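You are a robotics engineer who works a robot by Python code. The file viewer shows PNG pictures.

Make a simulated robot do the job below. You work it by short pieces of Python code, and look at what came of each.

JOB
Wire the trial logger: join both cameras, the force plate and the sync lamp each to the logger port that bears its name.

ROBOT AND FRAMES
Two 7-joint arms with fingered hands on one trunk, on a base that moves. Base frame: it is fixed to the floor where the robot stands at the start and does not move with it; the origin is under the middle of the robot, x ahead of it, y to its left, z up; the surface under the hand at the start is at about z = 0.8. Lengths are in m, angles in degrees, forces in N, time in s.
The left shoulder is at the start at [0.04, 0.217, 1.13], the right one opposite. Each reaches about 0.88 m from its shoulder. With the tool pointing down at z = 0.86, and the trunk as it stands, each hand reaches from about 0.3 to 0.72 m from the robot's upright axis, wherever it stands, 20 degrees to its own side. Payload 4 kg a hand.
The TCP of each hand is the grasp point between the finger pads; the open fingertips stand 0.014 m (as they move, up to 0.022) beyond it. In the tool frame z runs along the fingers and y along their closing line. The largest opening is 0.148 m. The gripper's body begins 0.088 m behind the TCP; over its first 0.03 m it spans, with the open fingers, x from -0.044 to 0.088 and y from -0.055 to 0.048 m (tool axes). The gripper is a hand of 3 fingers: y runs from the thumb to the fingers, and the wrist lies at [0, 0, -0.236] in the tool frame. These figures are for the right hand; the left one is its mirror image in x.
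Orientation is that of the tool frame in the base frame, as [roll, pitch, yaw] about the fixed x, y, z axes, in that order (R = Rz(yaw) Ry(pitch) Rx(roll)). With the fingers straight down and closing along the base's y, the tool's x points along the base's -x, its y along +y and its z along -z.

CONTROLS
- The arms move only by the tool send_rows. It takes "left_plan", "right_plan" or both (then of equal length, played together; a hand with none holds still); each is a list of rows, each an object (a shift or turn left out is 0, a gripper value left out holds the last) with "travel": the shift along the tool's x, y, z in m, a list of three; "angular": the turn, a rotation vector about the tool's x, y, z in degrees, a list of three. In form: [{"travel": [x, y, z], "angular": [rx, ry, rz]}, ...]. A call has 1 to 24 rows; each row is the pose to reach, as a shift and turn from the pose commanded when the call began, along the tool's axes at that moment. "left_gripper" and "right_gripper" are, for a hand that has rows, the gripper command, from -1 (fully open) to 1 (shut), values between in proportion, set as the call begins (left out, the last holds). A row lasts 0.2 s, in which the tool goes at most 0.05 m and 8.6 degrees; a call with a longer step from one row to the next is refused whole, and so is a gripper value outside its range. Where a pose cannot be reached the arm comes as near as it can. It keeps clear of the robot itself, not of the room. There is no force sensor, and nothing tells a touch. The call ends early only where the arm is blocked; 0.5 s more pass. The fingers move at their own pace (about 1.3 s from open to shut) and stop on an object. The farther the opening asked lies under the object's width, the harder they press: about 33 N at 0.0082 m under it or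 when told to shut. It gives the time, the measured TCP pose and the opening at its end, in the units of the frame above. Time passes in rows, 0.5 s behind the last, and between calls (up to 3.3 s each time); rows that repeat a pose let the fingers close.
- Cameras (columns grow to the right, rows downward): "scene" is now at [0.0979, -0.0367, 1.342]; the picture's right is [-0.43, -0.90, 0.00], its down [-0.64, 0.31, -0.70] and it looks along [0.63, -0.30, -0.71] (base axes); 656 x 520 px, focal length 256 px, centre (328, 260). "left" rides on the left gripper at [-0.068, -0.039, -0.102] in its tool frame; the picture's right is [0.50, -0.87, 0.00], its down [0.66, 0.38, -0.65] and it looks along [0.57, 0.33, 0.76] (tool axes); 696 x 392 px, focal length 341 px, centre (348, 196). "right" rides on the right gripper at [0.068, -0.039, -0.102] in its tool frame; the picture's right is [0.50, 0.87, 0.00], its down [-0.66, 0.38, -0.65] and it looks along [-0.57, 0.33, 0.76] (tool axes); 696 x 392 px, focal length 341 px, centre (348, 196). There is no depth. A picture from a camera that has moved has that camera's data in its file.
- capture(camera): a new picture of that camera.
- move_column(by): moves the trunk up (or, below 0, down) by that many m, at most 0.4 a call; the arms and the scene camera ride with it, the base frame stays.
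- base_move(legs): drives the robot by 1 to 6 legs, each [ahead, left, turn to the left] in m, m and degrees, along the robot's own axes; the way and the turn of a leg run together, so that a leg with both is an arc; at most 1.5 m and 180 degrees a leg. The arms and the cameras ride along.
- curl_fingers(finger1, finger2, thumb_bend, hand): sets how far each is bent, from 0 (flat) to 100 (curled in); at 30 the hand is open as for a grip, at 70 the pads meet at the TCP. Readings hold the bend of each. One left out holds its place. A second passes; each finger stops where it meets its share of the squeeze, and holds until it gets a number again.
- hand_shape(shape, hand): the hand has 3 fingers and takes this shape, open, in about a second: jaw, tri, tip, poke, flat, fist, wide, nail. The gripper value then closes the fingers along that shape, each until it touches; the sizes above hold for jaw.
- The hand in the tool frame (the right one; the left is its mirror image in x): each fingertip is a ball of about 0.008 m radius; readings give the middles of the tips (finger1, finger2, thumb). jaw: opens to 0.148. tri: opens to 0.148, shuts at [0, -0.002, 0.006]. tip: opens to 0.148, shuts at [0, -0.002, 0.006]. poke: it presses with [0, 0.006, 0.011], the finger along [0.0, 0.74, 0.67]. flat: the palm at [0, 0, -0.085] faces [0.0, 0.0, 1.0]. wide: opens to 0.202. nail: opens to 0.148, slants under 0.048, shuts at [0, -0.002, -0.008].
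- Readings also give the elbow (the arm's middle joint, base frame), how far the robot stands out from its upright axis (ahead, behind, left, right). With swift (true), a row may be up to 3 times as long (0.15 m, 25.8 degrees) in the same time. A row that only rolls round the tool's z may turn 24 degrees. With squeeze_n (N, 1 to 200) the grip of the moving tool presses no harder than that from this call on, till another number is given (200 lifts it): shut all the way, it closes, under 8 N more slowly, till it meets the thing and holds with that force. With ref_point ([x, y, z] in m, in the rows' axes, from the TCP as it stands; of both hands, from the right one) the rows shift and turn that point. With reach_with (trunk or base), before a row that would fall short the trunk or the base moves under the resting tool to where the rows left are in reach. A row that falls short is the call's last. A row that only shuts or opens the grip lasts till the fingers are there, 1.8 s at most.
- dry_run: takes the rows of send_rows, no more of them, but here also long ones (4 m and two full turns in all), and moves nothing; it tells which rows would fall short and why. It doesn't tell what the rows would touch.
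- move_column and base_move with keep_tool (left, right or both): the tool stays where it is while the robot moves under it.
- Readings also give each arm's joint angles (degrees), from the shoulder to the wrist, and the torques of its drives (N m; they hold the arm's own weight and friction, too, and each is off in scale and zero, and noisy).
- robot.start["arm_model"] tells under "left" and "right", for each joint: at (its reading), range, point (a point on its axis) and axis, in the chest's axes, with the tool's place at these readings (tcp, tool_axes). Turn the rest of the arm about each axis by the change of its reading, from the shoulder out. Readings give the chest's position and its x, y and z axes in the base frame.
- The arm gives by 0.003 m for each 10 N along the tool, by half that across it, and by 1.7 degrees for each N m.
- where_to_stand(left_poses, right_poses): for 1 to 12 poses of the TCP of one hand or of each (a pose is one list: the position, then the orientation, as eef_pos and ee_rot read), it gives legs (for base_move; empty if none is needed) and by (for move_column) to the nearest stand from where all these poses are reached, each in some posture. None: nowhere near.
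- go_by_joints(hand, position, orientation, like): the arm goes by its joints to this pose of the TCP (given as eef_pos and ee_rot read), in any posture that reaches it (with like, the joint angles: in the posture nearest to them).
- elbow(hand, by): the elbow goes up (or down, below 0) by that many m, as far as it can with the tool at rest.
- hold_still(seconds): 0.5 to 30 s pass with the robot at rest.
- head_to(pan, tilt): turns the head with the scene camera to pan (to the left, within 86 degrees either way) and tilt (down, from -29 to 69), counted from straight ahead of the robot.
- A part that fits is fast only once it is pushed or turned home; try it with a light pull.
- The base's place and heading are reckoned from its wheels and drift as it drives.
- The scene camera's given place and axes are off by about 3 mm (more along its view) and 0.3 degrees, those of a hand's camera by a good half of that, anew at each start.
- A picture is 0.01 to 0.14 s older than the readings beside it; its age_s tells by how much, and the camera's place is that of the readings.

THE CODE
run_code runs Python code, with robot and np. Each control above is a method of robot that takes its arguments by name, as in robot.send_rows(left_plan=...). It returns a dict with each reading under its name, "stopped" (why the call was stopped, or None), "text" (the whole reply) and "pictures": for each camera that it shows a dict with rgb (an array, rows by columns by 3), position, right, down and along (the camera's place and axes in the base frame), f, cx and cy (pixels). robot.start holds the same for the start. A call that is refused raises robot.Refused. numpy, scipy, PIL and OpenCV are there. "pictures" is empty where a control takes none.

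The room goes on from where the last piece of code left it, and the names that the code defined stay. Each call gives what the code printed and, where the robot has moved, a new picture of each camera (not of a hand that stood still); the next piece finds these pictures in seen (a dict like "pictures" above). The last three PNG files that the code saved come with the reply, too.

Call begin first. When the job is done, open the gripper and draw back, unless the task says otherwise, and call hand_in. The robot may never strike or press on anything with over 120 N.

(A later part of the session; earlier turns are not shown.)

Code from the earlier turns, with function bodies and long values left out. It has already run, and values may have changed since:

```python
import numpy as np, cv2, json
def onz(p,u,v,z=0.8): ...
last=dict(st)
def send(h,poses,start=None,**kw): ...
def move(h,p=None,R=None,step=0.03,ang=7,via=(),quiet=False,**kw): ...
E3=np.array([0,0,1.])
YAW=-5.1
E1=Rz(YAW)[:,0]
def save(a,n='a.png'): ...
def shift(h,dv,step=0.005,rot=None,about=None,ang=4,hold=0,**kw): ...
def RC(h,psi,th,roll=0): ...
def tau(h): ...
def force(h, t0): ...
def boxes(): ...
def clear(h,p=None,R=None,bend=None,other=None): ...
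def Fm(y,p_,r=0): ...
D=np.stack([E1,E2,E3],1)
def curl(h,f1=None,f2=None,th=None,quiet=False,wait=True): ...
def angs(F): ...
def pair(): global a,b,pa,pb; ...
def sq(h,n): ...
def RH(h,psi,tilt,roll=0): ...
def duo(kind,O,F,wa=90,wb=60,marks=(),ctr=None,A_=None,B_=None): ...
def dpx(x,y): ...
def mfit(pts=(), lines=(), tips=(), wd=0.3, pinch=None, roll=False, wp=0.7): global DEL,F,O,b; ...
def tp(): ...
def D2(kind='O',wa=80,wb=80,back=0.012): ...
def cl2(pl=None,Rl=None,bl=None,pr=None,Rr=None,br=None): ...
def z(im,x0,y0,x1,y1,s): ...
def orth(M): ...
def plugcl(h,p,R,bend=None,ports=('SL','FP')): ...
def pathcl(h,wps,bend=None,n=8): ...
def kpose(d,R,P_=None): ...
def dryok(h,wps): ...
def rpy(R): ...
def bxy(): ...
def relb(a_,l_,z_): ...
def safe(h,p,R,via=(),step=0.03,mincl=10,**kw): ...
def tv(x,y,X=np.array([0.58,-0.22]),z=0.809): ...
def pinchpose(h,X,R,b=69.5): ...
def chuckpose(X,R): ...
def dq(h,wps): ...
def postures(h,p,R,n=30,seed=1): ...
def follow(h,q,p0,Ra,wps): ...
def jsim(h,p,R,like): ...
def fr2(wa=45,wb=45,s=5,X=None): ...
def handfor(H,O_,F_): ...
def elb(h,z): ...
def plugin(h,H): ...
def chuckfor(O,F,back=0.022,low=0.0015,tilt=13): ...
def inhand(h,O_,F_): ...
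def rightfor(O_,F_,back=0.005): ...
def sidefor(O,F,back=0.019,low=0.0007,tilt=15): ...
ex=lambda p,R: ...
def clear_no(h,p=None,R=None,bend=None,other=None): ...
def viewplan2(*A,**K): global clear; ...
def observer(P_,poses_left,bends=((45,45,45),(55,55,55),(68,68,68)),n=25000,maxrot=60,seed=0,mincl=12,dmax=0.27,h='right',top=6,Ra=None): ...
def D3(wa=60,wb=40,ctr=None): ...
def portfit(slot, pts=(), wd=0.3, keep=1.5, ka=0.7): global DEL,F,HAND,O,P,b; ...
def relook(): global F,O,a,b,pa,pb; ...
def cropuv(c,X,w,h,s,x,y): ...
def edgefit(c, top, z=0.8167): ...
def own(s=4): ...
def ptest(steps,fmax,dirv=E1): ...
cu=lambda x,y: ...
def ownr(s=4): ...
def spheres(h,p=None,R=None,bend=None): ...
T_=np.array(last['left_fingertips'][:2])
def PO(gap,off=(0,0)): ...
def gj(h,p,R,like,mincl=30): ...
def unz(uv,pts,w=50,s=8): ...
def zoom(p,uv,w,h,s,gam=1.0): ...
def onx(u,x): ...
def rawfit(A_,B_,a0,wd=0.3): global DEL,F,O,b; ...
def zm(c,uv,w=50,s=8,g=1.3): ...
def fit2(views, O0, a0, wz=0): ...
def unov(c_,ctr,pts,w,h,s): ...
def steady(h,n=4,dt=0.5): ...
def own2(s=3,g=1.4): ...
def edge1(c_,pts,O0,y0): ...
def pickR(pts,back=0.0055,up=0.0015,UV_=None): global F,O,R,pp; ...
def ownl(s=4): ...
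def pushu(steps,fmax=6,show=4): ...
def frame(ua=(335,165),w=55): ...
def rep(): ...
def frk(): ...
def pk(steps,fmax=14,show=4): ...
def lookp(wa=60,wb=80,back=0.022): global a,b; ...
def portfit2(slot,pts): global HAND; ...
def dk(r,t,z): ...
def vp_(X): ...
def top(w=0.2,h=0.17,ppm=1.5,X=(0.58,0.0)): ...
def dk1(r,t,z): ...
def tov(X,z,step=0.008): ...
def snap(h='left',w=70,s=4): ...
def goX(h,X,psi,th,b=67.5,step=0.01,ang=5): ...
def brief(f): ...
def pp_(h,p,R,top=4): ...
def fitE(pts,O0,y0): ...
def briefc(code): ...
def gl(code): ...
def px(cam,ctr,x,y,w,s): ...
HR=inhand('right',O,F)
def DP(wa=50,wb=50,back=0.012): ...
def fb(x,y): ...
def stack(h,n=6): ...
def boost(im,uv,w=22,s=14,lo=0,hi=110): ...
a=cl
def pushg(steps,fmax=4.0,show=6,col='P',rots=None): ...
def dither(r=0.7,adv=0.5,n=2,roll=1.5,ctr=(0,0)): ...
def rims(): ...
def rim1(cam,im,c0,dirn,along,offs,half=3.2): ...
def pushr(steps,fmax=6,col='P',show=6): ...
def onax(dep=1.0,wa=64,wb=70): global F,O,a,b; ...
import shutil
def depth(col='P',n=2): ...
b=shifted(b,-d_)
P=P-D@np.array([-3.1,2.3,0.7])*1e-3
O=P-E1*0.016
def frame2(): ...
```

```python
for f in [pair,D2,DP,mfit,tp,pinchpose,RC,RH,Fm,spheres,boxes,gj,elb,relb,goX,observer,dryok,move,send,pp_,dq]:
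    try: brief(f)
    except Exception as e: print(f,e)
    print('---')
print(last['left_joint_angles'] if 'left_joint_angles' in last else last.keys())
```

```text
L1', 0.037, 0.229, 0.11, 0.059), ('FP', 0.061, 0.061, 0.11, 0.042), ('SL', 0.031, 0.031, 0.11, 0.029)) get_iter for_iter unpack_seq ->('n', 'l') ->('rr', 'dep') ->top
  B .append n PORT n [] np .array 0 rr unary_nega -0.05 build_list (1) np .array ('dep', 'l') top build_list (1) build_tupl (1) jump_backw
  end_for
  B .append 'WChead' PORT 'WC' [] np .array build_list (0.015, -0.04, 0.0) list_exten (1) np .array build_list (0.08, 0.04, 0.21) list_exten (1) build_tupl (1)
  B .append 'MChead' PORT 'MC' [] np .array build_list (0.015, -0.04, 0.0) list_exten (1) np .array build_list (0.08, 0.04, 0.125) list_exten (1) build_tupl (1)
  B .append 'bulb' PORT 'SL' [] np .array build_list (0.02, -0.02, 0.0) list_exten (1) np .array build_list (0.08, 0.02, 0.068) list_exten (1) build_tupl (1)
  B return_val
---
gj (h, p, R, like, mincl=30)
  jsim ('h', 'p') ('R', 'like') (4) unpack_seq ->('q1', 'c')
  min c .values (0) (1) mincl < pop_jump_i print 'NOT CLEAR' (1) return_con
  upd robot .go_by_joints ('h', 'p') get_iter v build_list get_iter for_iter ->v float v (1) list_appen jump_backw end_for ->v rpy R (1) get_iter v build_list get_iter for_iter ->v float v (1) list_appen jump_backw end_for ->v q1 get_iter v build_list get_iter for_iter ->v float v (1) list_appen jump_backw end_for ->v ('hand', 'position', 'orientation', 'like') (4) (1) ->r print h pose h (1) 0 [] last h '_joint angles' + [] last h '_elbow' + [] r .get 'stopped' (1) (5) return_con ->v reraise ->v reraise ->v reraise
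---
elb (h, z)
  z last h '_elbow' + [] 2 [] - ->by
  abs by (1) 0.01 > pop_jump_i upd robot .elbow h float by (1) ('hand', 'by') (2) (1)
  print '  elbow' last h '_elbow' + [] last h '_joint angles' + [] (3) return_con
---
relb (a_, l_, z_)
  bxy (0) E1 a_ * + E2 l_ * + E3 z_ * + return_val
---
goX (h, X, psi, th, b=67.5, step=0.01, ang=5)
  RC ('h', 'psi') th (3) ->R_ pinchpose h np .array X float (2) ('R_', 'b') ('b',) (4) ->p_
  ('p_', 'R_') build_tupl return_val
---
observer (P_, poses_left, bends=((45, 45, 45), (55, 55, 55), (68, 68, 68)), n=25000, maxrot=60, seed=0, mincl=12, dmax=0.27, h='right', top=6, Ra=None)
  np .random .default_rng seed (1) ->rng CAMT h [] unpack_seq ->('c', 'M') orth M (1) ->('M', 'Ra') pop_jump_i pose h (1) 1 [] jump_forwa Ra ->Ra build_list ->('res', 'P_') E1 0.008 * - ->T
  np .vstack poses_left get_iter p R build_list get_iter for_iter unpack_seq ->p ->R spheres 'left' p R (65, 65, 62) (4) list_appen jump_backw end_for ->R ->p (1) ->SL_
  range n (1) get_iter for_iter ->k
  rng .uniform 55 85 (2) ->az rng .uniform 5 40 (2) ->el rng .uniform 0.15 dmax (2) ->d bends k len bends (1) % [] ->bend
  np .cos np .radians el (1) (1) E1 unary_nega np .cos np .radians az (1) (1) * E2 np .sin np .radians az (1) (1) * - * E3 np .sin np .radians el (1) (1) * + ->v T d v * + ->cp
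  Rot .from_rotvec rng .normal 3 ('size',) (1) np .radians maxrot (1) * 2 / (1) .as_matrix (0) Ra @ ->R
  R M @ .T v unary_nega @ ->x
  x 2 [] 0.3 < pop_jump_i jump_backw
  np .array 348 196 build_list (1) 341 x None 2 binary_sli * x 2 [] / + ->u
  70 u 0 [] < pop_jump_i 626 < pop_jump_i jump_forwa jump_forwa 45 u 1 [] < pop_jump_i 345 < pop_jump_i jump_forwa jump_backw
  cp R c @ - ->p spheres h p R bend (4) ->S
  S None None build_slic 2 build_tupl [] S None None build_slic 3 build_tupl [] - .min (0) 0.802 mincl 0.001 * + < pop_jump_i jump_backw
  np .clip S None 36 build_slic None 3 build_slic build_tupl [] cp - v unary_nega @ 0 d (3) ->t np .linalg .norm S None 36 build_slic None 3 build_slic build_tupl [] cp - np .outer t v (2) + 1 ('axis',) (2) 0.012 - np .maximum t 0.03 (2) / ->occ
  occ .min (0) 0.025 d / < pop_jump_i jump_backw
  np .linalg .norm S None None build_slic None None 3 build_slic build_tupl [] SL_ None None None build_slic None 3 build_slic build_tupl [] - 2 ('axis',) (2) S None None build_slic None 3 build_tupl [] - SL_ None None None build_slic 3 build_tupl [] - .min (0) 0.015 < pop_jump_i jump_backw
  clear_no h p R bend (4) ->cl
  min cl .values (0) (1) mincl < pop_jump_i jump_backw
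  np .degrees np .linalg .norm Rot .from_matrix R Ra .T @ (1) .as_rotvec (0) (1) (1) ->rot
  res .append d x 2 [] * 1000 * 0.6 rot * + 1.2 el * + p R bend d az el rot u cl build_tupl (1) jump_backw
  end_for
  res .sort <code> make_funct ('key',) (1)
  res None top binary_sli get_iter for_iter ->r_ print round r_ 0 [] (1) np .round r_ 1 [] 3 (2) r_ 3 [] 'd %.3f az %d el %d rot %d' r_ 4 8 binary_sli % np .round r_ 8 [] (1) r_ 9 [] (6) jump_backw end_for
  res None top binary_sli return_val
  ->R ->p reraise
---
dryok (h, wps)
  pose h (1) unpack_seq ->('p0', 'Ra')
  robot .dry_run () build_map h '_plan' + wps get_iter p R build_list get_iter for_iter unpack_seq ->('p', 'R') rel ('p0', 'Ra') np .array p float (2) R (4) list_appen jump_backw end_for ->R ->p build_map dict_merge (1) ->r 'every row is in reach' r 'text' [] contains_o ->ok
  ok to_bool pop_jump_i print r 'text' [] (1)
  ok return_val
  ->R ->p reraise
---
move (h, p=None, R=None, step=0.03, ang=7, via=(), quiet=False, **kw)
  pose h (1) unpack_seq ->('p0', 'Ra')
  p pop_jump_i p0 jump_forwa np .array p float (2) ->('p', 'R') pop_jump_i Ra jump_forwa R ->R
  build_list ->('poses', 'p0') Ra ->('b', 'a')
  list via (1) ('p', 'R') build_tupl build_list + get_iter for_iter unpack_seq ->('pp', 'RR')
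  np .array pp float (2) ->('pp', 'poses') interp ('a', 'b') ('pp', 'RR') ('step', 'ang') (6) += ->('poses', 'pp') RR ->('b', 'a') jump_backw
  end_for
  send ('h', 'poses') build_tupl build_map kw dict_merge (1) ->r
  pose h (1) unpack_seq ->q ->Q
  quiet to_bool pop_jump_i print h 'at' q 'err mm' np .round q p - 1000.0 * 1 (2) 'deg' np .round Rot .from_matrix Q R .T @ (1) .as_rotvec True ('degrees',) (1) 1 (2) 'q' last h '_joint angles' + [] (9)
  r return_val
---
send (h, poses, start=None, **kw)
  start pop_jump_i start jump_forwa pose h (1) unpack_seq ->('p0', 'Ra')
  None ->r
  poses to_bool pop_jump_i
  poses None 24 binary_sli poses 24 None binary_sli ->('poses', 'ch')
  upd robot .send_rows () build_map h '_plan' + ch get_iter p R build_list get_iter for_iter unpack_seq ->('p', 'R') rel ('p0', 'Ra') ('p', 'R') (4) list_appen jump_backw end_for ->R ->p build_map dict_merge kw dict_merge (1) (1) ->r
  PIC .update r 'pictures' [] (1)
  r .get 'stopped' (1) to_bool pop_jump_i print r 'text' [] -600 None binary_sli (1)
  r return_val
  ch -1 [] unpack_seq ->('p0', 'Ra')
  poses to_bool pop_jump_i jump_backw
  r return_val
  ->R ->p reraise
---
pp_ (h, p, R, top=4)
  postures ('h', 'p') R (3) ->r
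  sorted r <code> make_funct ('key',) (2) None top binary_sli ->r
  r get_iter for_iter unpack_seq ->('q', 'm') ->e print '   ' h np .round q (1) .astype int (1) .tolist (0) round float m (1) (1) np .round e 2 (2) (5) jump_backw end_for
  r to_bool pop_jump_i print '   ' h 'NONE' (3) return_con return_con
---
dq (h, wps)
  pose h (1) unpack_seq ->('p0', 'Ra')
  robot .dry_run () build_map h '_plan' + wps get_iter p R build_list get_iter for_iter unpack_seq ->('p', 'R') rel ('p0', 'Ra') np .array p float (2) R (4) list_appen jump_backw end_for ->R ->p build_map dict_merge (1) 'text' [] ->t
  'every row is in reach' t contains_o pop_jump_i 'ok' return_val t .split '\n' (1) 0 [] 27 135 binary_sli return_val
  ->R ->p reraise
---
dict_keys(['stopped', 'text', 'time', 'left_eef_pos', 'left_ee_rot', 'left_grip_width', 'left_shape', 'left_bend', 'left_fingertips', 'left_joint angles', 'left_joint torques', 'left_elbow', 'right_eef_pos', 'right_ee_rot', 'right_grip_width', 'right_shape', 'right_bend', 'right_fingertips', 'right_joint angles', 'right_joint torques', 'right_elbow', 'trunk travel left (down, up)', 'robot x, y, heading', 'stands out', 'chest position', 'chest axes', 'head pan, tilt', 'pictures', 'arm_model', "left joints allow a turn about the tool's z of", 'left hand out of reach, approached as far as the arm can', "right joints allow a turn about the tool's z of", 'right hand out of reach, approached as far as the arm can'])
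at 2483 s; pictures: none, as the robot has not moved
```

```python
for f in [pair,D2,DP,mfit,tp,pinchpose,RC,RH,Fm]:
    try: brief(f)
    except Exception as e: print(f,e)
    print('---')
```

```text
pair ()
  look 'left' (1) ->pa look 'right' (1) ->pb C pa (1) ->a shifted C pb (1) DEL (2) ->b return_con
---
D2 (kind='O', wa=80, wb=80, back=0.012)
  duo kind O F ('wa', 'wb') list tipsw 'right' (1) DEL + (1) list tipsw 'left' (1) (1) + O F None None build_slic 0 build_tupl [] back * - ('wa', 'wb', 'marks', 'ctr') (7) return_con
---
DP (wa=50, wb=50, back=0.012)
  duo 'U' O F ('wa', 'wb') list P SLOT D .T @ + (1) P E1 back * - ('wa', 'wb', 'marks', 'ctr') (7) return_con
---
mfit (pts=(), lines=(), tips=(), wd=0.3, pinch=None, roll=False, wp=0.7)
  make_cell make_cell make_cell make_cell make_cell make_cell make_cell make_cell make_cell make_cell
  tipsw 'right' (1) DEL + ->TR tipsw 'left' (1) ->TL angs F (1) ->a0 build_list ->T
  tips get_iter for_iter ->t
  dpx t None 2 binary_sli (0) unpack_seq ->('c', 'u') c 'a' == pop_jump_i TR jump_forwa TL ->('S', 'c') 'a' == pop_jump_i a jump_forwa b ->cam
  T .append ('c', 'u') S np .argmin S get_iter s build_list get_iter for_iter ->s np .linalg .norm proj ('cam', 's') (2) u - (1) list_appen jump_backw end_for ->s (1) [] len t (1) 2 > pop_jump_i t 2 [] jump_forwa 0.5 build_tupl (1) jump_backw
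  end_for
  T TL TR a0 lines pinch pts roll wd wp build_tupl <code> make_funct set_functi ->res
  least_squares res np .r_ np .zeros 6 (1) a0 build_tupl [] (2) ->('s', 's') .x ->x print 'd' np .round x None 3 binary_sli 1 (2) 'dO' np .round x 3 6 binary_sli 1 (2) 'ypr' np .round x 6 None binary_sli 1 (2) 'res' np .round s .fun None -6 binary_sli 1 (2) (8)
  DEL x None 3 binary_sli 0.001 * + ->DEL shifted b x None 3 binary_sli 0.001 * (2) ->b O x 3 6 binary_sli 0.001 * + ->O Fm x 6 9 binary_sli (0) ->F tp (0) return_con
  ->s reraise
---
tp ()
  print 'right tips' np .round tipsw 'right' (1) DEL + O - F @ 1000.0 * 1 (2) .tolist (0) '\nleft tips' np .round tipsw 'left' (1) O - F @ 1000.0 * 1 (2) .tolist (0) (4) return_con
---
pinchpose (h, X, R, b=69.5)
  np .interp b build_list (60, 63, 65, 66, 67, 68, 69, 70) list_exten build_list (26.5, 21, 17.3, 15.3, 13.4, 11.6, 10, 8) list_exten (3) 0.001 * ->r_
  np .array X (1) R np .array 0 0.5 r_ * 0.006 build_list (1) @ - return_val
---
RC (h, psi, th, roll=0)
  Rt ('h', 'psi') ('th', 'h') 'right' == pop_jump_i -60 roll (5) return_val 60 roll (5) return_val
---
RH (h, psi, tilt, roll=0)
  Rchuck h Fm psi 180 + tilt (2) (2) Rz roll (1) @ return_val
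---
Fm (y, p_, r=0)
  Rz YAW y + (1) Ry p_ unary_nega (1) @ Rx r (1) @ return_val
---
at 2483 s; pictures: none, as the robot has not moved
```

```python
brief(spheres); brief(duo)
print(last['left_joint angles'],last['right_joint angles'])
print([ (j['range']) for j in robot.start['arm_model']['left']['joints']] if 'joints' in robot.start['arm_model']['left'] else robot.start['arm_model']['left'].keys())
print(np.round(HR[0]*1000,1),np.round(HR[1],2))
```

```text
spheres (h, p=None, R=None, bend=None)
  bend pop_jump_i
  list last h '_bend' + [] (1) ->bend np .array last h '_fingertips' + [] (1) ->T_
  range 3 (1) get_iter for_iter ->i
  np .hypot ('T_', 'i') 0 build_tupl [] ('T_', 'i') 1 build_tupl [] (2) ->r_
  r_ 0.083 > pop_jump_i jump_backw float np .interp r_ unary_nega -0.112 -0.0823 build_list 0 30 build_list (3) (1) ('bend', 'i') ->None jump_backw
  end_for
  _spheres ('h', 'p') ('R', 'bend') (4) return_val
duo (kind, O, F, wa=90, wb=60, marks=(), ctr=None, A_=None, B_=None)
  A_ pop_jump_i a jump_forwa A_ ->('A_', 'B_') pop_jump_i b jump_forwa B_ ->B_
  max 1 int 480 wa / (1) (2) ->sa max 1 int 480 wb / (1) (2) ->('sb', 'ctr') pop_jump_i ('O', 'F') None None build_slic 0 build_tupl [] 0.004 * - jump_forwa ctr ->ctr
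  over ('A_', 'kind') ('O', 'F') wa int 360 sa / (1) ('sa', 'marks') ctr False ('w', 'h', 's', 'marks', 'ctr', 'rot') (10) ->A over ('B_', 'kind') ('O', 'F') wb int 360 sb / (1) ('sb', 'marks') ctr False ('w', 'h', 's', 'marks', 'ctr', 'rot') (10) ->B
  DU .update ('A_', 'B_') ctr .copy (0) ('wa', 'wb') ('sa', 'sb') A .shape 1 [] ('A', 'B', 'ctr', 'wa', 'wb', 'sa', 'sb', 'off') (8)
  min len A (1) len B (1) (2) ->n save np .hstack A None n binary_sli B None n binary_sli build_list (1) (1) return_con
[76.7, 30.4, -113.9, 110.4, 12.8, -95.5, -50.0] [40.6, 14.3, -31.2, 75.8, -111.4, 56.5, -154.2]
dict_keys(['at', 'range', 'point', 'axis', 'slides', 'tcp', 'tool_axes'])
[1.5 9.3 4.9] [[ 0.02 -0.05  1.  ]
 [ 0.71  0.7   0.02]
 [-0.7   0.71  0.05]]
at 2483 s; pictures: none, as the robot has not moved
```

```python
print(robot.start['arm_model']['left']['range'])
DEL=np.zeros(3); pair()
O=onz(a,(279,181),0.809); T_=onz(a,(245,215),0.809); print(O,T_)
y_=np.degrees(np.arctan2(*(O-T_)[[1,0]]))-YAW; print(y_)
F=Fm(y_,0,90); D2('U',50,50,0.015)
```

```text
[[-66.0, 170.0], [-23.0, 147.0], [-147.0, 147.0], [2.0, 144.0], [-164.0, 164.0], [-164.0, 164.0], [-172.0, 172.0]]
Traceback (most recent call last):
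  File "code568", line 3, in <module>
    O=onz(a,(279,181),0.809); T_=onz(a,(245,215),0.809); print(O,T_)
  File "code2", line 6, in onz
    o,d=ray(p,u,v); return o+d*(z-o[2])/d[2]
        ~~~^^^^^^^
  File "code2", line 3, in ray
    d=np.array(p['along'])+np.array(p['right'])*(u-p['cx'])/p['f']+np.array(p['down'])*(v-p['cy'])/p['f']
                                                 ~^~~~~~~~
TypeError: unsupported operand type(s) for -: 'tuple' and 'float'
at 2484 s; pictures: scene
```

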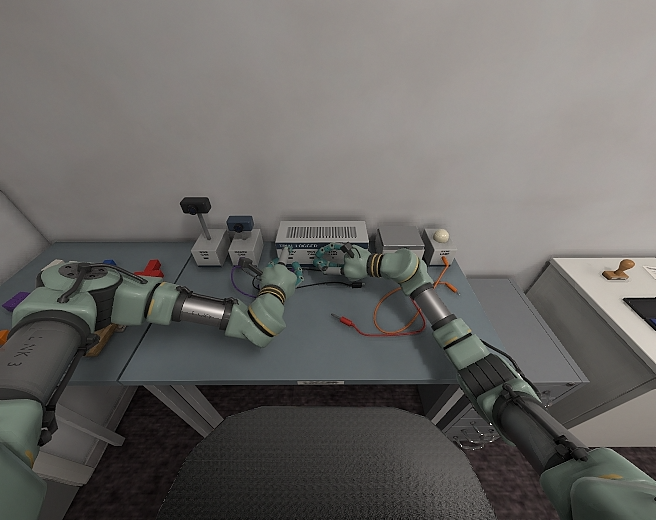

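```python
O=onz(a,279,181,0.809); T_=onz(a,245,215,0.809); print(O,T_)
y_=np.degrees(np.arctan2(*(O-T_)[[1,0]]))-YAW; print(y_)
F=Fm(y_,0,90); D2('U',50,50,0.015)
```

```text
[ 0.6846 -0.1271  0.809 ] [ 0.6529 -0.1108  0.809 ]
-22.02956753838859
at 2484 s; pictures: a.png
```

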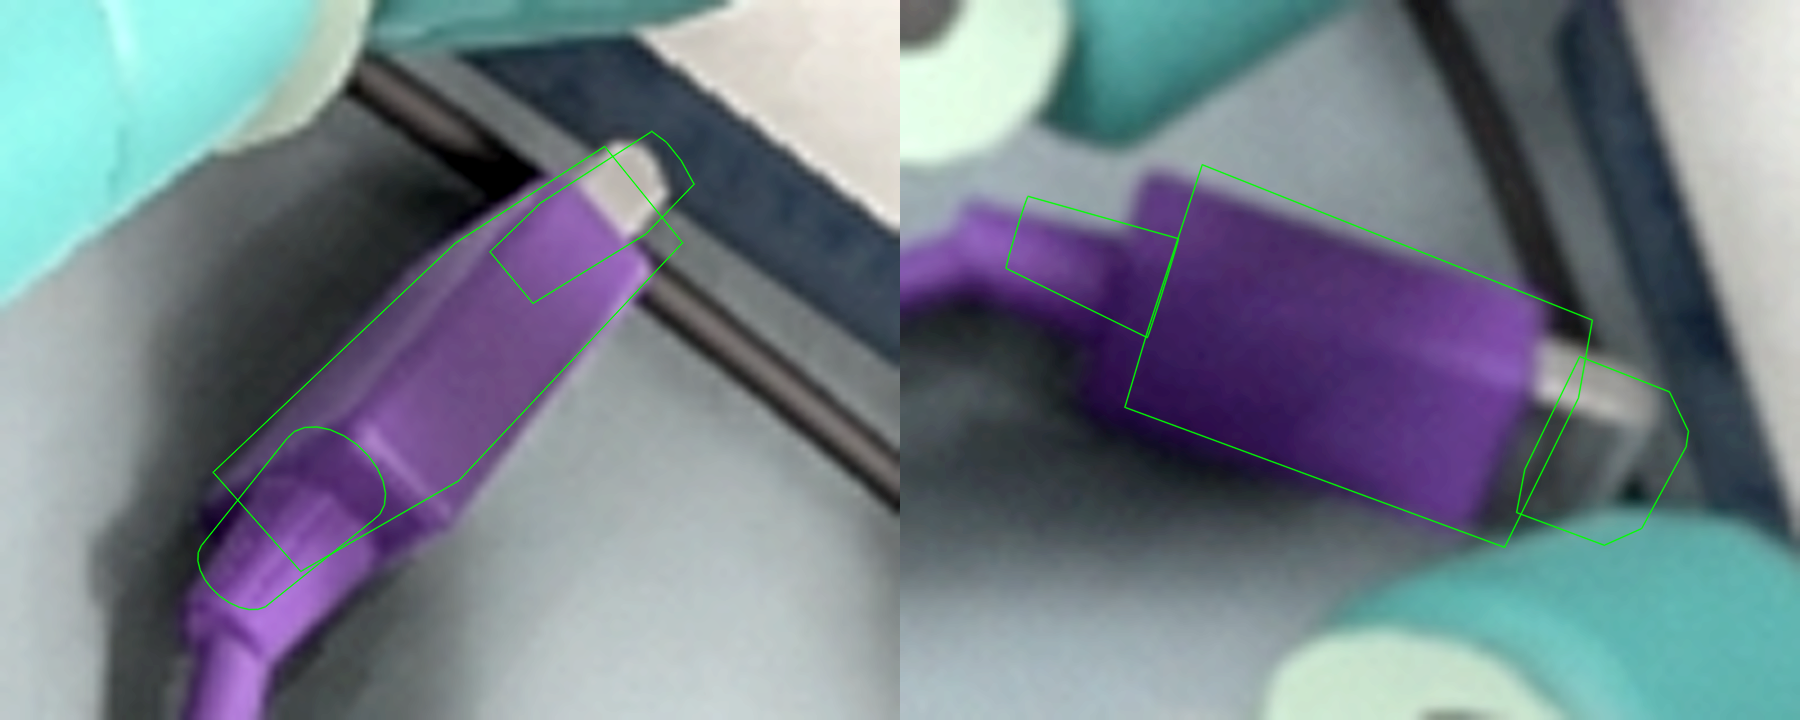

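```python
mfit(pts=[(573,180,(-0.2,7.5,-3.5)),(648,268,(-0.2,7.5,3.5)),(368,428,(-27.8,7.5,-3.5)),(452,520,(-27.8,7.5,3.5)),(205,505,(-27.8,-7.5,-3.5)),(228,632,(-38,0,0)),
 (1150,172,(-27.8,7.5,-3.5)),(1548,318,(-0.2,7.5,-3.5)),(1530,385,(-0.2,7.5,3.5)),(1465,530,(-0.2,-7.5,3.5)),(1080,400,(-27.8,-7.5,3.5)),(955,240,(-38,0,0))],roll=True)
print(O,np.round((O-P)@D*1000,1)); D2('U',50,50,0.015)
```

```text
d [ 1.   1.5 -0.8] dO [-2.5  1.9 -0.1] ypr [-18.4  -0.8  93.2] res [ 0.7 -0.2 -0.1 -0.6 -0.3  0.3 -0.8  0.2  0.2  0.8  0.4 -0.5 -0.3  0.4 -0.6 -0.   0.4  0.8 -0.1 -0.6  0.1 -0.2  0.5 -0.5]
right tips [[12.6, 68.6, 73.7], [11.5, 50.1, 79.1], [-5.1, 59.6, 72.8]] 
left tips [[-42.0, 62.5, -25.7], [-32.5, 55.9, 18.6], [-28.7, 98.8, 0.4]]
[ 0.682  -0.1252  0.8089] [-17.1  -9.  -31.2]
at 2484 s; pictures: a.png
```

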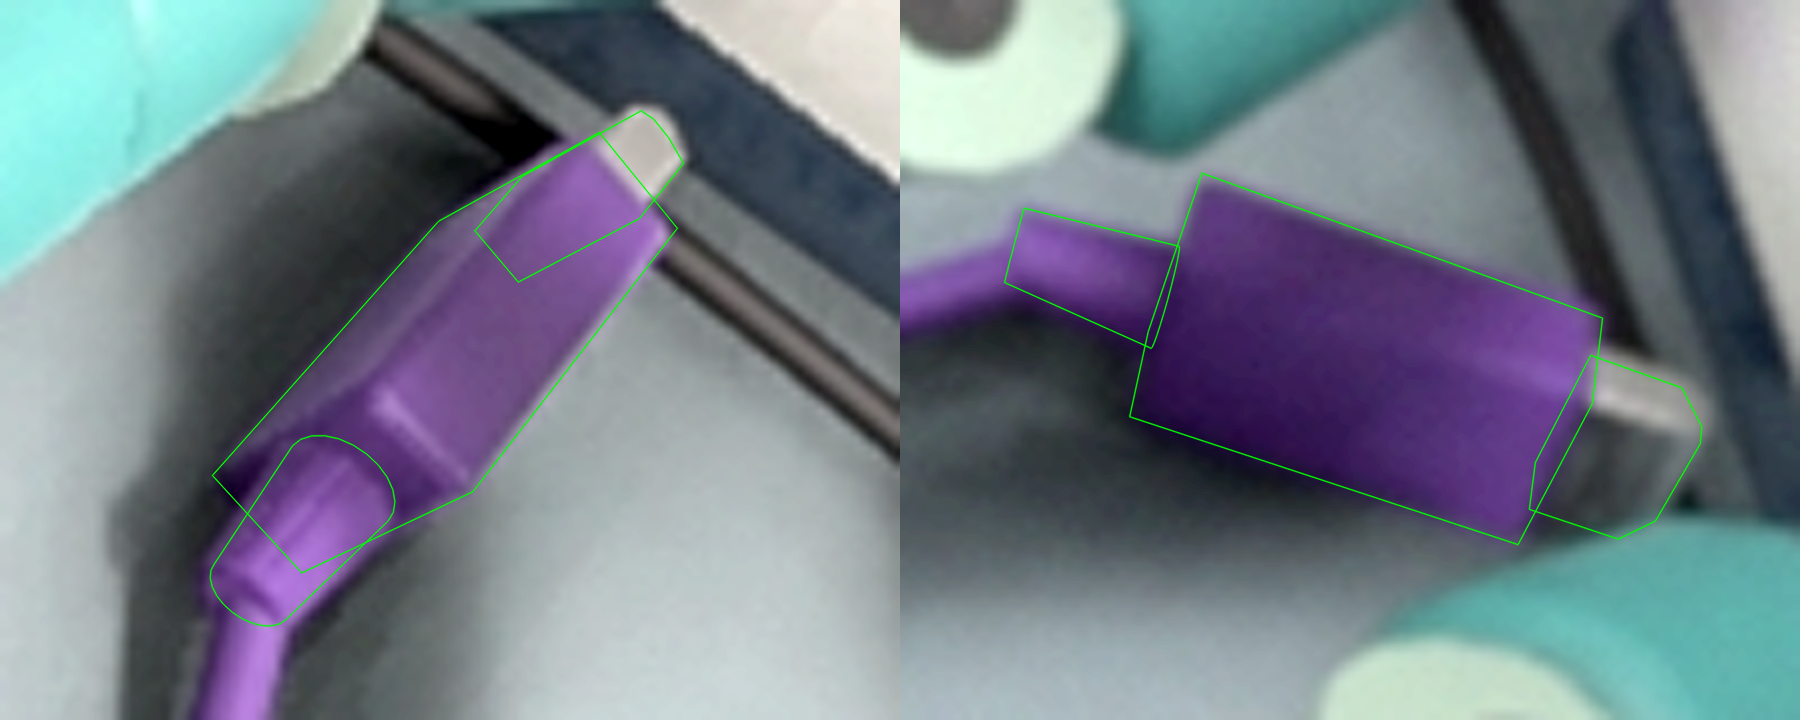

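```python
def edgepinch(O,F,back,up,tilt,b_=67.5):
    y_=angs(F)[0]
    R_=RH('left',y_,tilt)
    X_=O-F[:,0]*back+E3*up
    return pinchpose('left',X_,R_,b_),R_
for tilt in (22,26,30,34):
    p_,R_=edgepinch(O,F,0.0225,0.002,tilt)
    print(tilt,clear('left',p_,R_,(63,63,66)),dq('left',[(p_+E3*0.03,R_),(p_,R_)]))
p_,R_=edgepinch(O,F,0.0225,0.002,28)
HLp=(R_.T@(O-p_),R_.T@F)
RREL=np.array([[0,0,1],[0.743,0.669,0],[-0.669,0.743,0]])   # plug axes in right hand (theta=42 from side)
print(np.round(RREL,2),np.linalg.det(RREL))
def giver(O_,F_,back=0.007,side=0.003,b_=67.5,REL=None):
    R_=F_@(RREL if REL is None else REL).T
    return pinchpose('right',O_-F_[:,0]*back-F_[:,1]*side,R_,b_),R_
for y_ in (-72,-55,-40,-25):
    Oh=relb(0.56,0.03,0.925); Fh=Fm(y_,0,0)
    pl,Rl=handfor(HLp,Oh,Fh); pr,Rr=giver(Oh,Fh)
    print(y_,cl2(pl,Rl,(67.5,67.5,66),pr,Rr,(67.5,67.5,20)),clear('left',pl,Rl,(67.5,67.5,66)),clear('right',pr,Rr,(62,62,20)))
    pp_('left',pl,Rl,3); pp_('right',pr,Rr,3)
```

```text
22 {'desk': -7, 'L1': 20, 'other': 62} ok
26 {'desk': -6, 'L1': 19, 'other': 61} ok
30 {'desk': -5, 'L1': 18, 'other': 61} ok
34 {'desk': -5, 'L1': 17, 'other': 60} ok
[[ 0.    0.    1.  ]
 [ 0.74  0.67  0.  ]
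 [-0.67  0.74  0.  ]] 0.9996099999999999
-72 (np.float64(-3.9), 11, 23) {'desk': 17, 'MC': 48, 'other': 45} {'desk': 68, 'L1': 120, 'other': -1}
    left [59, 29, -65, 55, -51, 92, -34] 52 [0.37 0.17 0.98]
    left [45, 9, -3, 55, 147, -126, -123] 17 [0.35 0.08 0.9 ]
    left [84, 25, -133, 55, -115, -97, 172] 0 [0.42 0.15 1.08]
    right [66, 37, -97, 106, -69, -22, -123] 38 [ 0.29 -0.61  1.01]
    right [39, 32, -57, 106, -115, 12, -111] 38 [ 0.23 -0.58  0.9 ]
    right [59, 38, -88, 106, 105, 15, 40] 38 [ 0.27 -0.61  0.98]
-55 (np.float64(-3.6), 11, 23) {'desk': 17, 'L1': 88, 'other': 49} {'desk': 68, 'L1': 117, 'other': 24}
    left [45, 37, -53, 81, -49, 58, -14] 60 [0.31 0.23 0.93]
    left [30, 10, 0, 81, 129, -100, -124] 33 [0.28 0.09 0.84]
    left [84, 38, -123, 81, -124, -61, 147] 24 [0.38 0.23 1.09]
    right [72, 36, -102, 91, 27, 32, 118] 45 [ 0.31 -0.6   1.04]
    right [79, 34, -113, 91, -121, -38, -55] 34 [ 0.32 -0.59  1.06]
    right [34, 21, -34, 91, -86, 54, -170] 2 [ 0.23 -0.52  0.86]
-40 (np.float64(-3.2), 11, 23) {'desk': 17, 'L1': 107, 'other': 53} {'desk': 68, 'FP': 89, 'other': 37}
    left [37, 41, -50, 99, -50, 29, 2] 45 [0.28 0.25 0.92]
    left [75, 47, -110, 99, -115, -35, 117] 37 [0.35 0.27 1.06]
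    left [20, 13, -4, 99, 112, -74, -125] 36 [0.23 0.11 0.81]
    right [75, 30, -104, 73, -1, 58, 132] 40 [ 0.33 -0.57  1.04]
    right [82, 27, -119, 73, -132, -63, -26] 28 [ 0.34 -0.56  1.08]
    right [53, 27, -61, 73, -50, 63, 162] 10 [ 0.29 -0.55  0.95]
-25 (np.float64(-2.7), 11, 23) {'desk': 17, 'L1': 120, 'other': 55} {'desk': 68, 'FP': 30, 'other': 37}
    left [41, 46, -66, 112, -52, -9, 24] 32 [0.28 0.27 0.94]
    left [36, 44, -59, 112, -15, -5, -17] 32 [0.27 0.27 0.92]
    left [34, 44, -56, 112, 10, -5, -42] 32 [0.26 0.26 0.91]
    right [71, 19, -93, 49, -30, 92, 133] 39 [ 0.35 -0.51  1.02]
    right [79, 18, -116, 49, -133, -94, -2] 31 [ 0.37 -0.5   1.06]
    right [87, -13, 147, 49, 41, 158, 63] 0 [ 0.39 -0.35  1.09]
at 2484 s; pictures: scene
```

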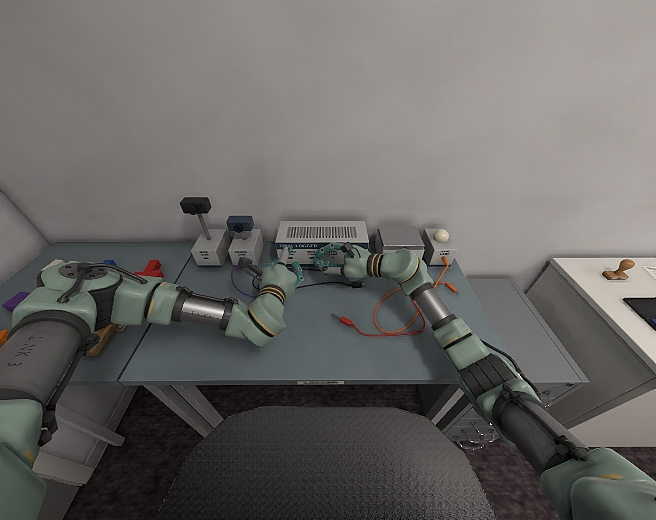

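```python
sq('left',8); curl('left',64.7,64.7,64)
pk_,Rk_=edgepinch(O,F,0.022,0.0037,28)
print(clear('left',pk_,Rk_,(64.7,64.7,64)))
move('left',pk_+E3*0.022-F[:,0]*0.004,Rk_,step=0.012,ang=4)
pair(); tp(); D2('U',60,60,0.018)
```

```text
bend [64.0, 64.0, 64.0] tips [[-16.0, 9.6, 5.8], [17.4, 10.7, 6.6], [0.0, -18.9, 6.3]]
{'desk': -2, 'L1': 16, 'other': 60}
left at [ 0.6567 -0.1143  0.8404] err mm [ 0.7 -0.4 -3. ] deg [0.1 0.4 0.4] q [86.3, 33.8, -121.0, 105.4, 14.9, -58.7, -56.3]
right tips [[12.5, 68.5, 73.6], [11.5, 50.0, 79.0], [-5.1, 59.5, 72.8]] 
left tips [[-27.4, 18.5, -17.5], [-27.0, 19.1, 16.0], [-13.7, 44.4, -3.0]]
at 2488 s; pictures: scene, left, a.png
```

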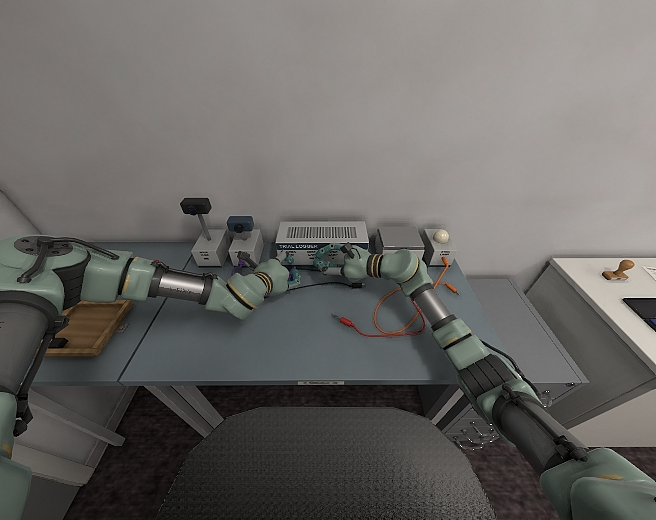

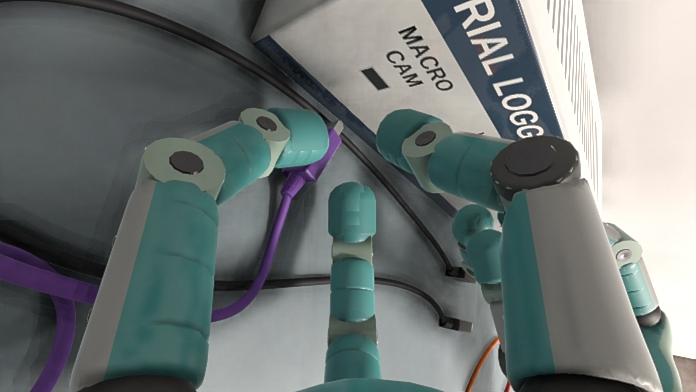

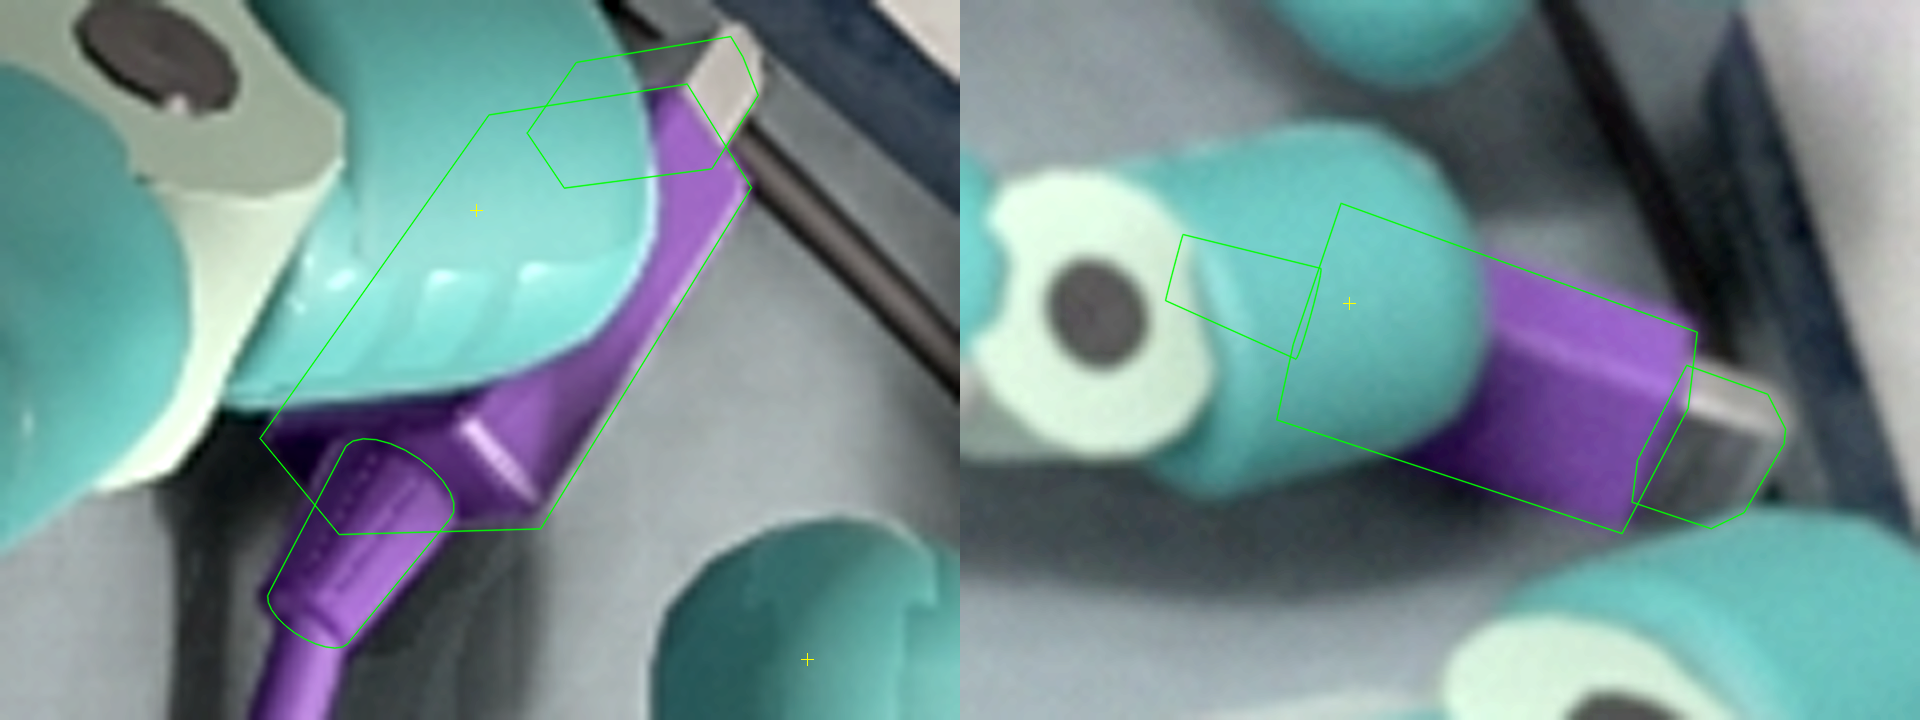

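```python
t0=tau('left')
shift('left',F@np.array([4.0,-17.0,0.7])*1e-3,step=0.004,hold=1); tp(); print(np.round(force('left',t0),1))
curl('left',66,66); curl('left',67.2,67.2)
pair(); tp(); D2('U',60,60,0.018)
```

```text
right tips [[12.6, 68.5, 73.6], [11.6, 50.0, 79.0], [-5.0, 59.5, 72.7]] 
left tips [[-24.6, 3.2, -18.3], [-24.1, 3.7, 15.1], [-10.8, 29.1, -3.9]]
[-0.2  0.5 -0.1]
bend [66.0, 66.0, 64.0] tips [[-12.4, 8.0, 5.6], [13.0, 7.9, 5.9], [0.0, -18.9, 6.3]]
bend [67.0, 67.0, 64.0] tips [[-11.1, 7.5, 5.5], [11.7, 7.6, 5.5], [0.0, -18.9, 6.3]]
right tips [[12.5, 68.5, 73.6], [11.5, 50.0, 79.0], [-5.1, 59.5, 72.8]] 
left tips [[-24.0, 5.4, -13.6], [-23.9, 6.6, 9.2], [-11.0, 29.1, -3.9]]
at 2494 s; pictures: scene, left, a.png
```

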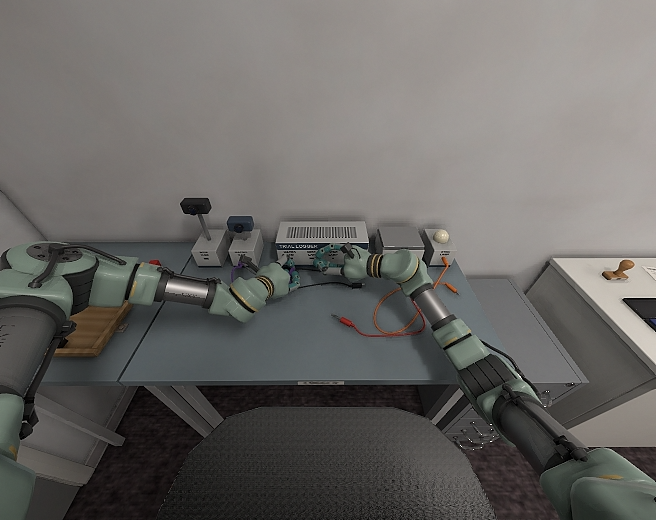

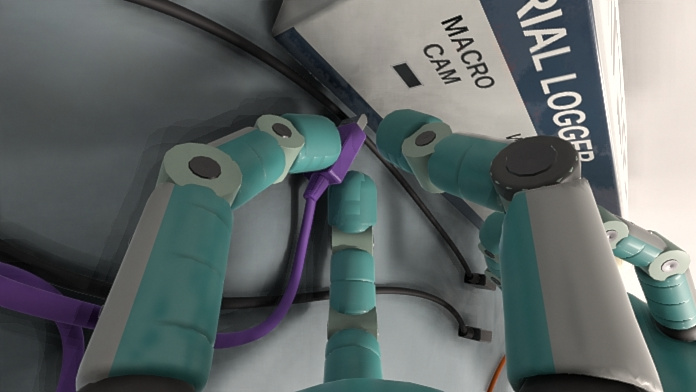

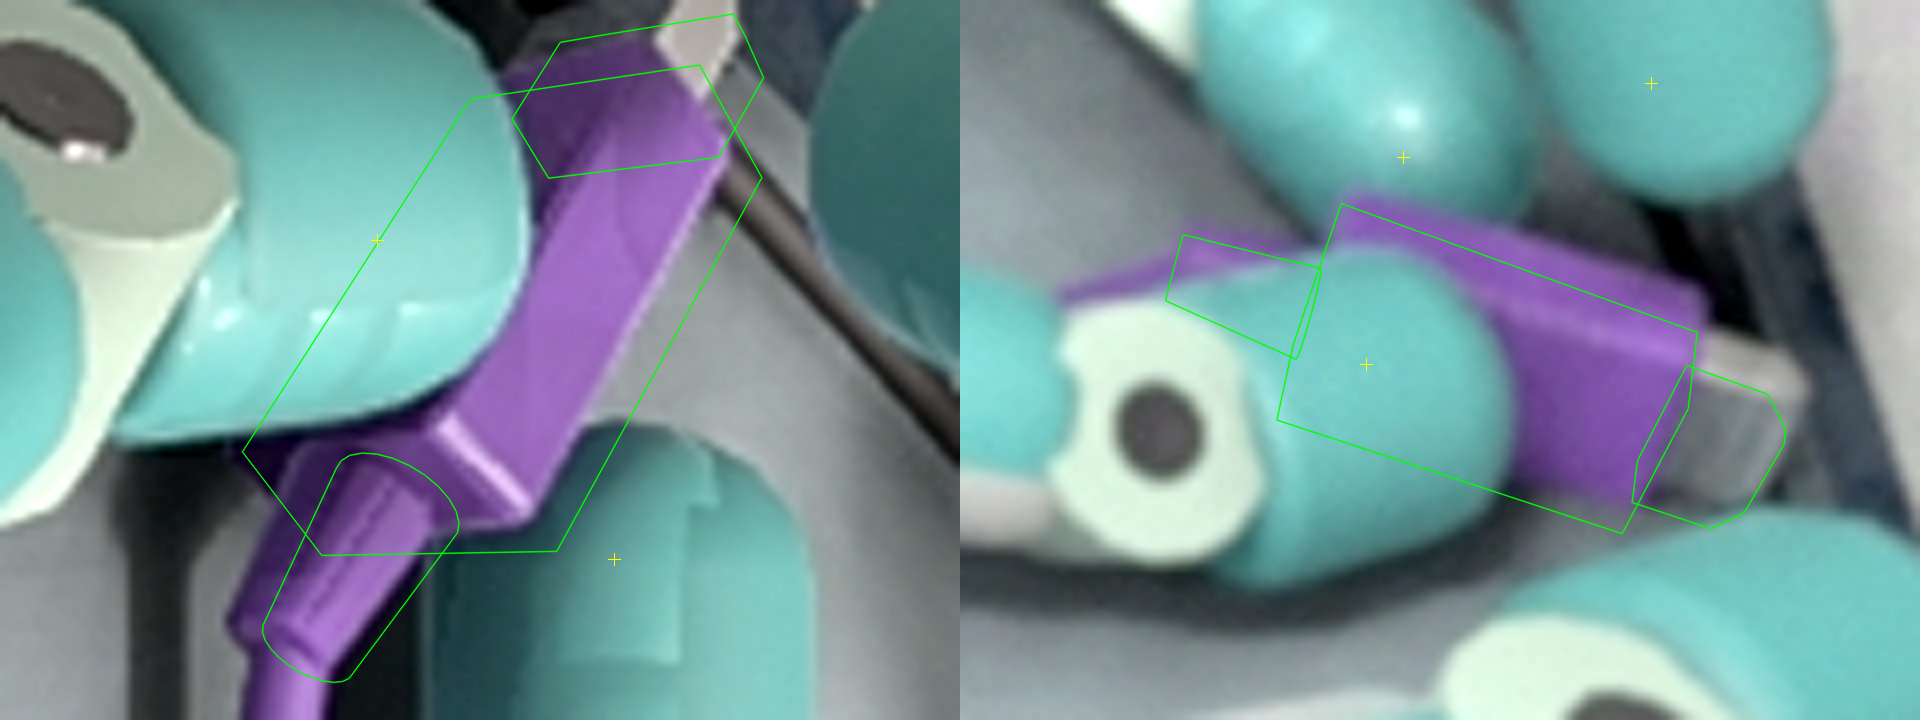

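```python
curl('left',65.6,65.6)
shift('left',F@np.array([2.2,-3.0,0.8])*1e-3,step=0.002,hold=1); tp(); print(np.round(force('left',t0),1))
curl('left',66.6,66.6); curl('left',67.5,67.5); curl('left',68.3,68.3)
pair(); tp(); D2('U',60,60,0.018)
```

```text
bend [65.0, 65.0, 64.0] tips [[-15.1, 8.5, 6.3], [15.3, 8.7, 6.1], [0.0, -18.9, 6.3]]
right tips [[12.5, 68.6, 73.6], [11.5, 50.1, 79.0], [-5.1, 59.6, 72.7]] 
left tips [[-22.0, 1.2, -16.1], [-22.0, 2.9, 14.2], [-9.2, 26.4, -2.5]]
[ 2.1 -0.9 -1. ]
bend [66.0, 66.0, 64.0] tips [[-14.0, 7.4, 6.7], [13.3, 7.7, 5.6], [0.0, -18.9, 6.3]]
bend [67.0, 67.0, 64.0] tips [[-12.1, 7.0, 6.0], [11.9, 7.7, 6.0], [0.0, -18.9, 6.3]]
bend [68.0, 67.0, 64.0] tips [[-10.6, 5.9, 5.8], [10.4, 6.3, 6.4], [0.0, -18.9, 6.3]]
right tips [[12.5, 68.5, 73.6], [11.5, 50.0, 79.0], [-5.1, 59.5, 72.8]] 
left tips [[-21.2, 3.9, -11.7], [-20.8, 4.5, 9.3], [-9.2, 26.3, -2.4]]
at 2502 s; pictures: scene, left, a.png
```

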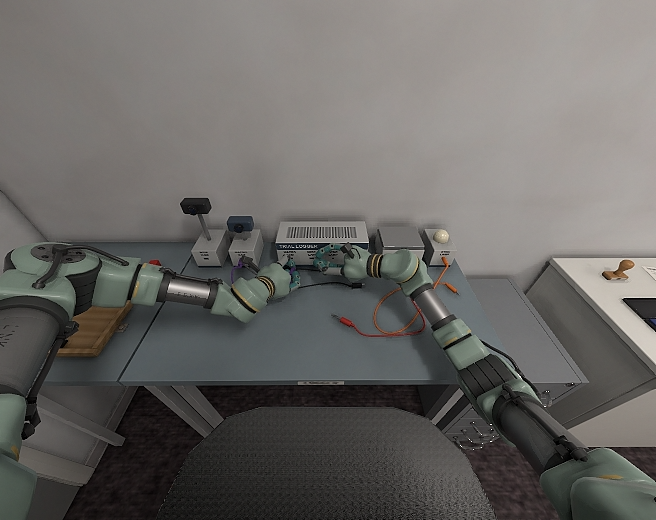

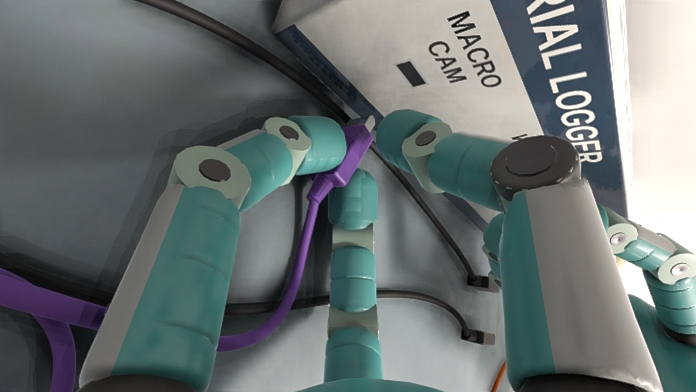

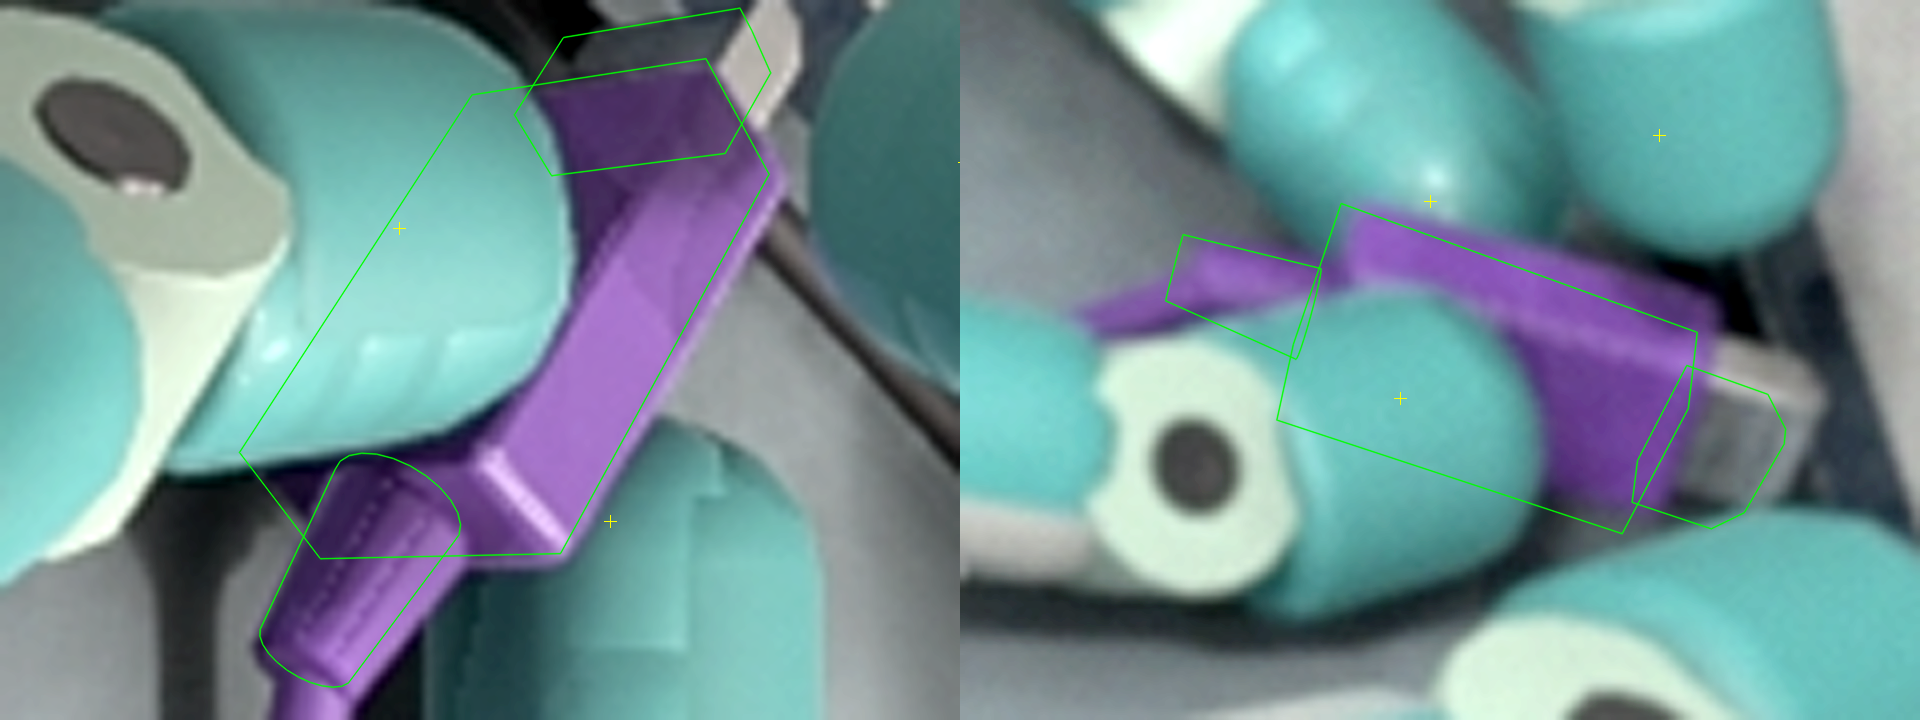

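```python
curl('left',68.9,68.9)
shift('left',E3*0.012-E1*0.004,step=0.003); shift('left',E3*0.02-E1*0.012,step=0.005,hold=1)
O=O+E3*0.033-E1*0.015
pair(); tp(); D2('U',60,60,0.018)
```

```text
bend [67.0, 68.0, 64.0] tips [[-11.4, 6.2, 7.4], [10.4, 6.3, 6.4], [0.0, -18.9, 6.3]]
right tips [[27.2, 35.5, 70.7], [26.2, 17.0, 76.1], [9.6, 26.5, 69.8]] 
left tips [[-21.0, 2.1, -12.3], [-21.8, 3.7, 9.4], [-10.3, 25.4, -2.3]]
at 2508 s; pictures: scene, left, a.png
```

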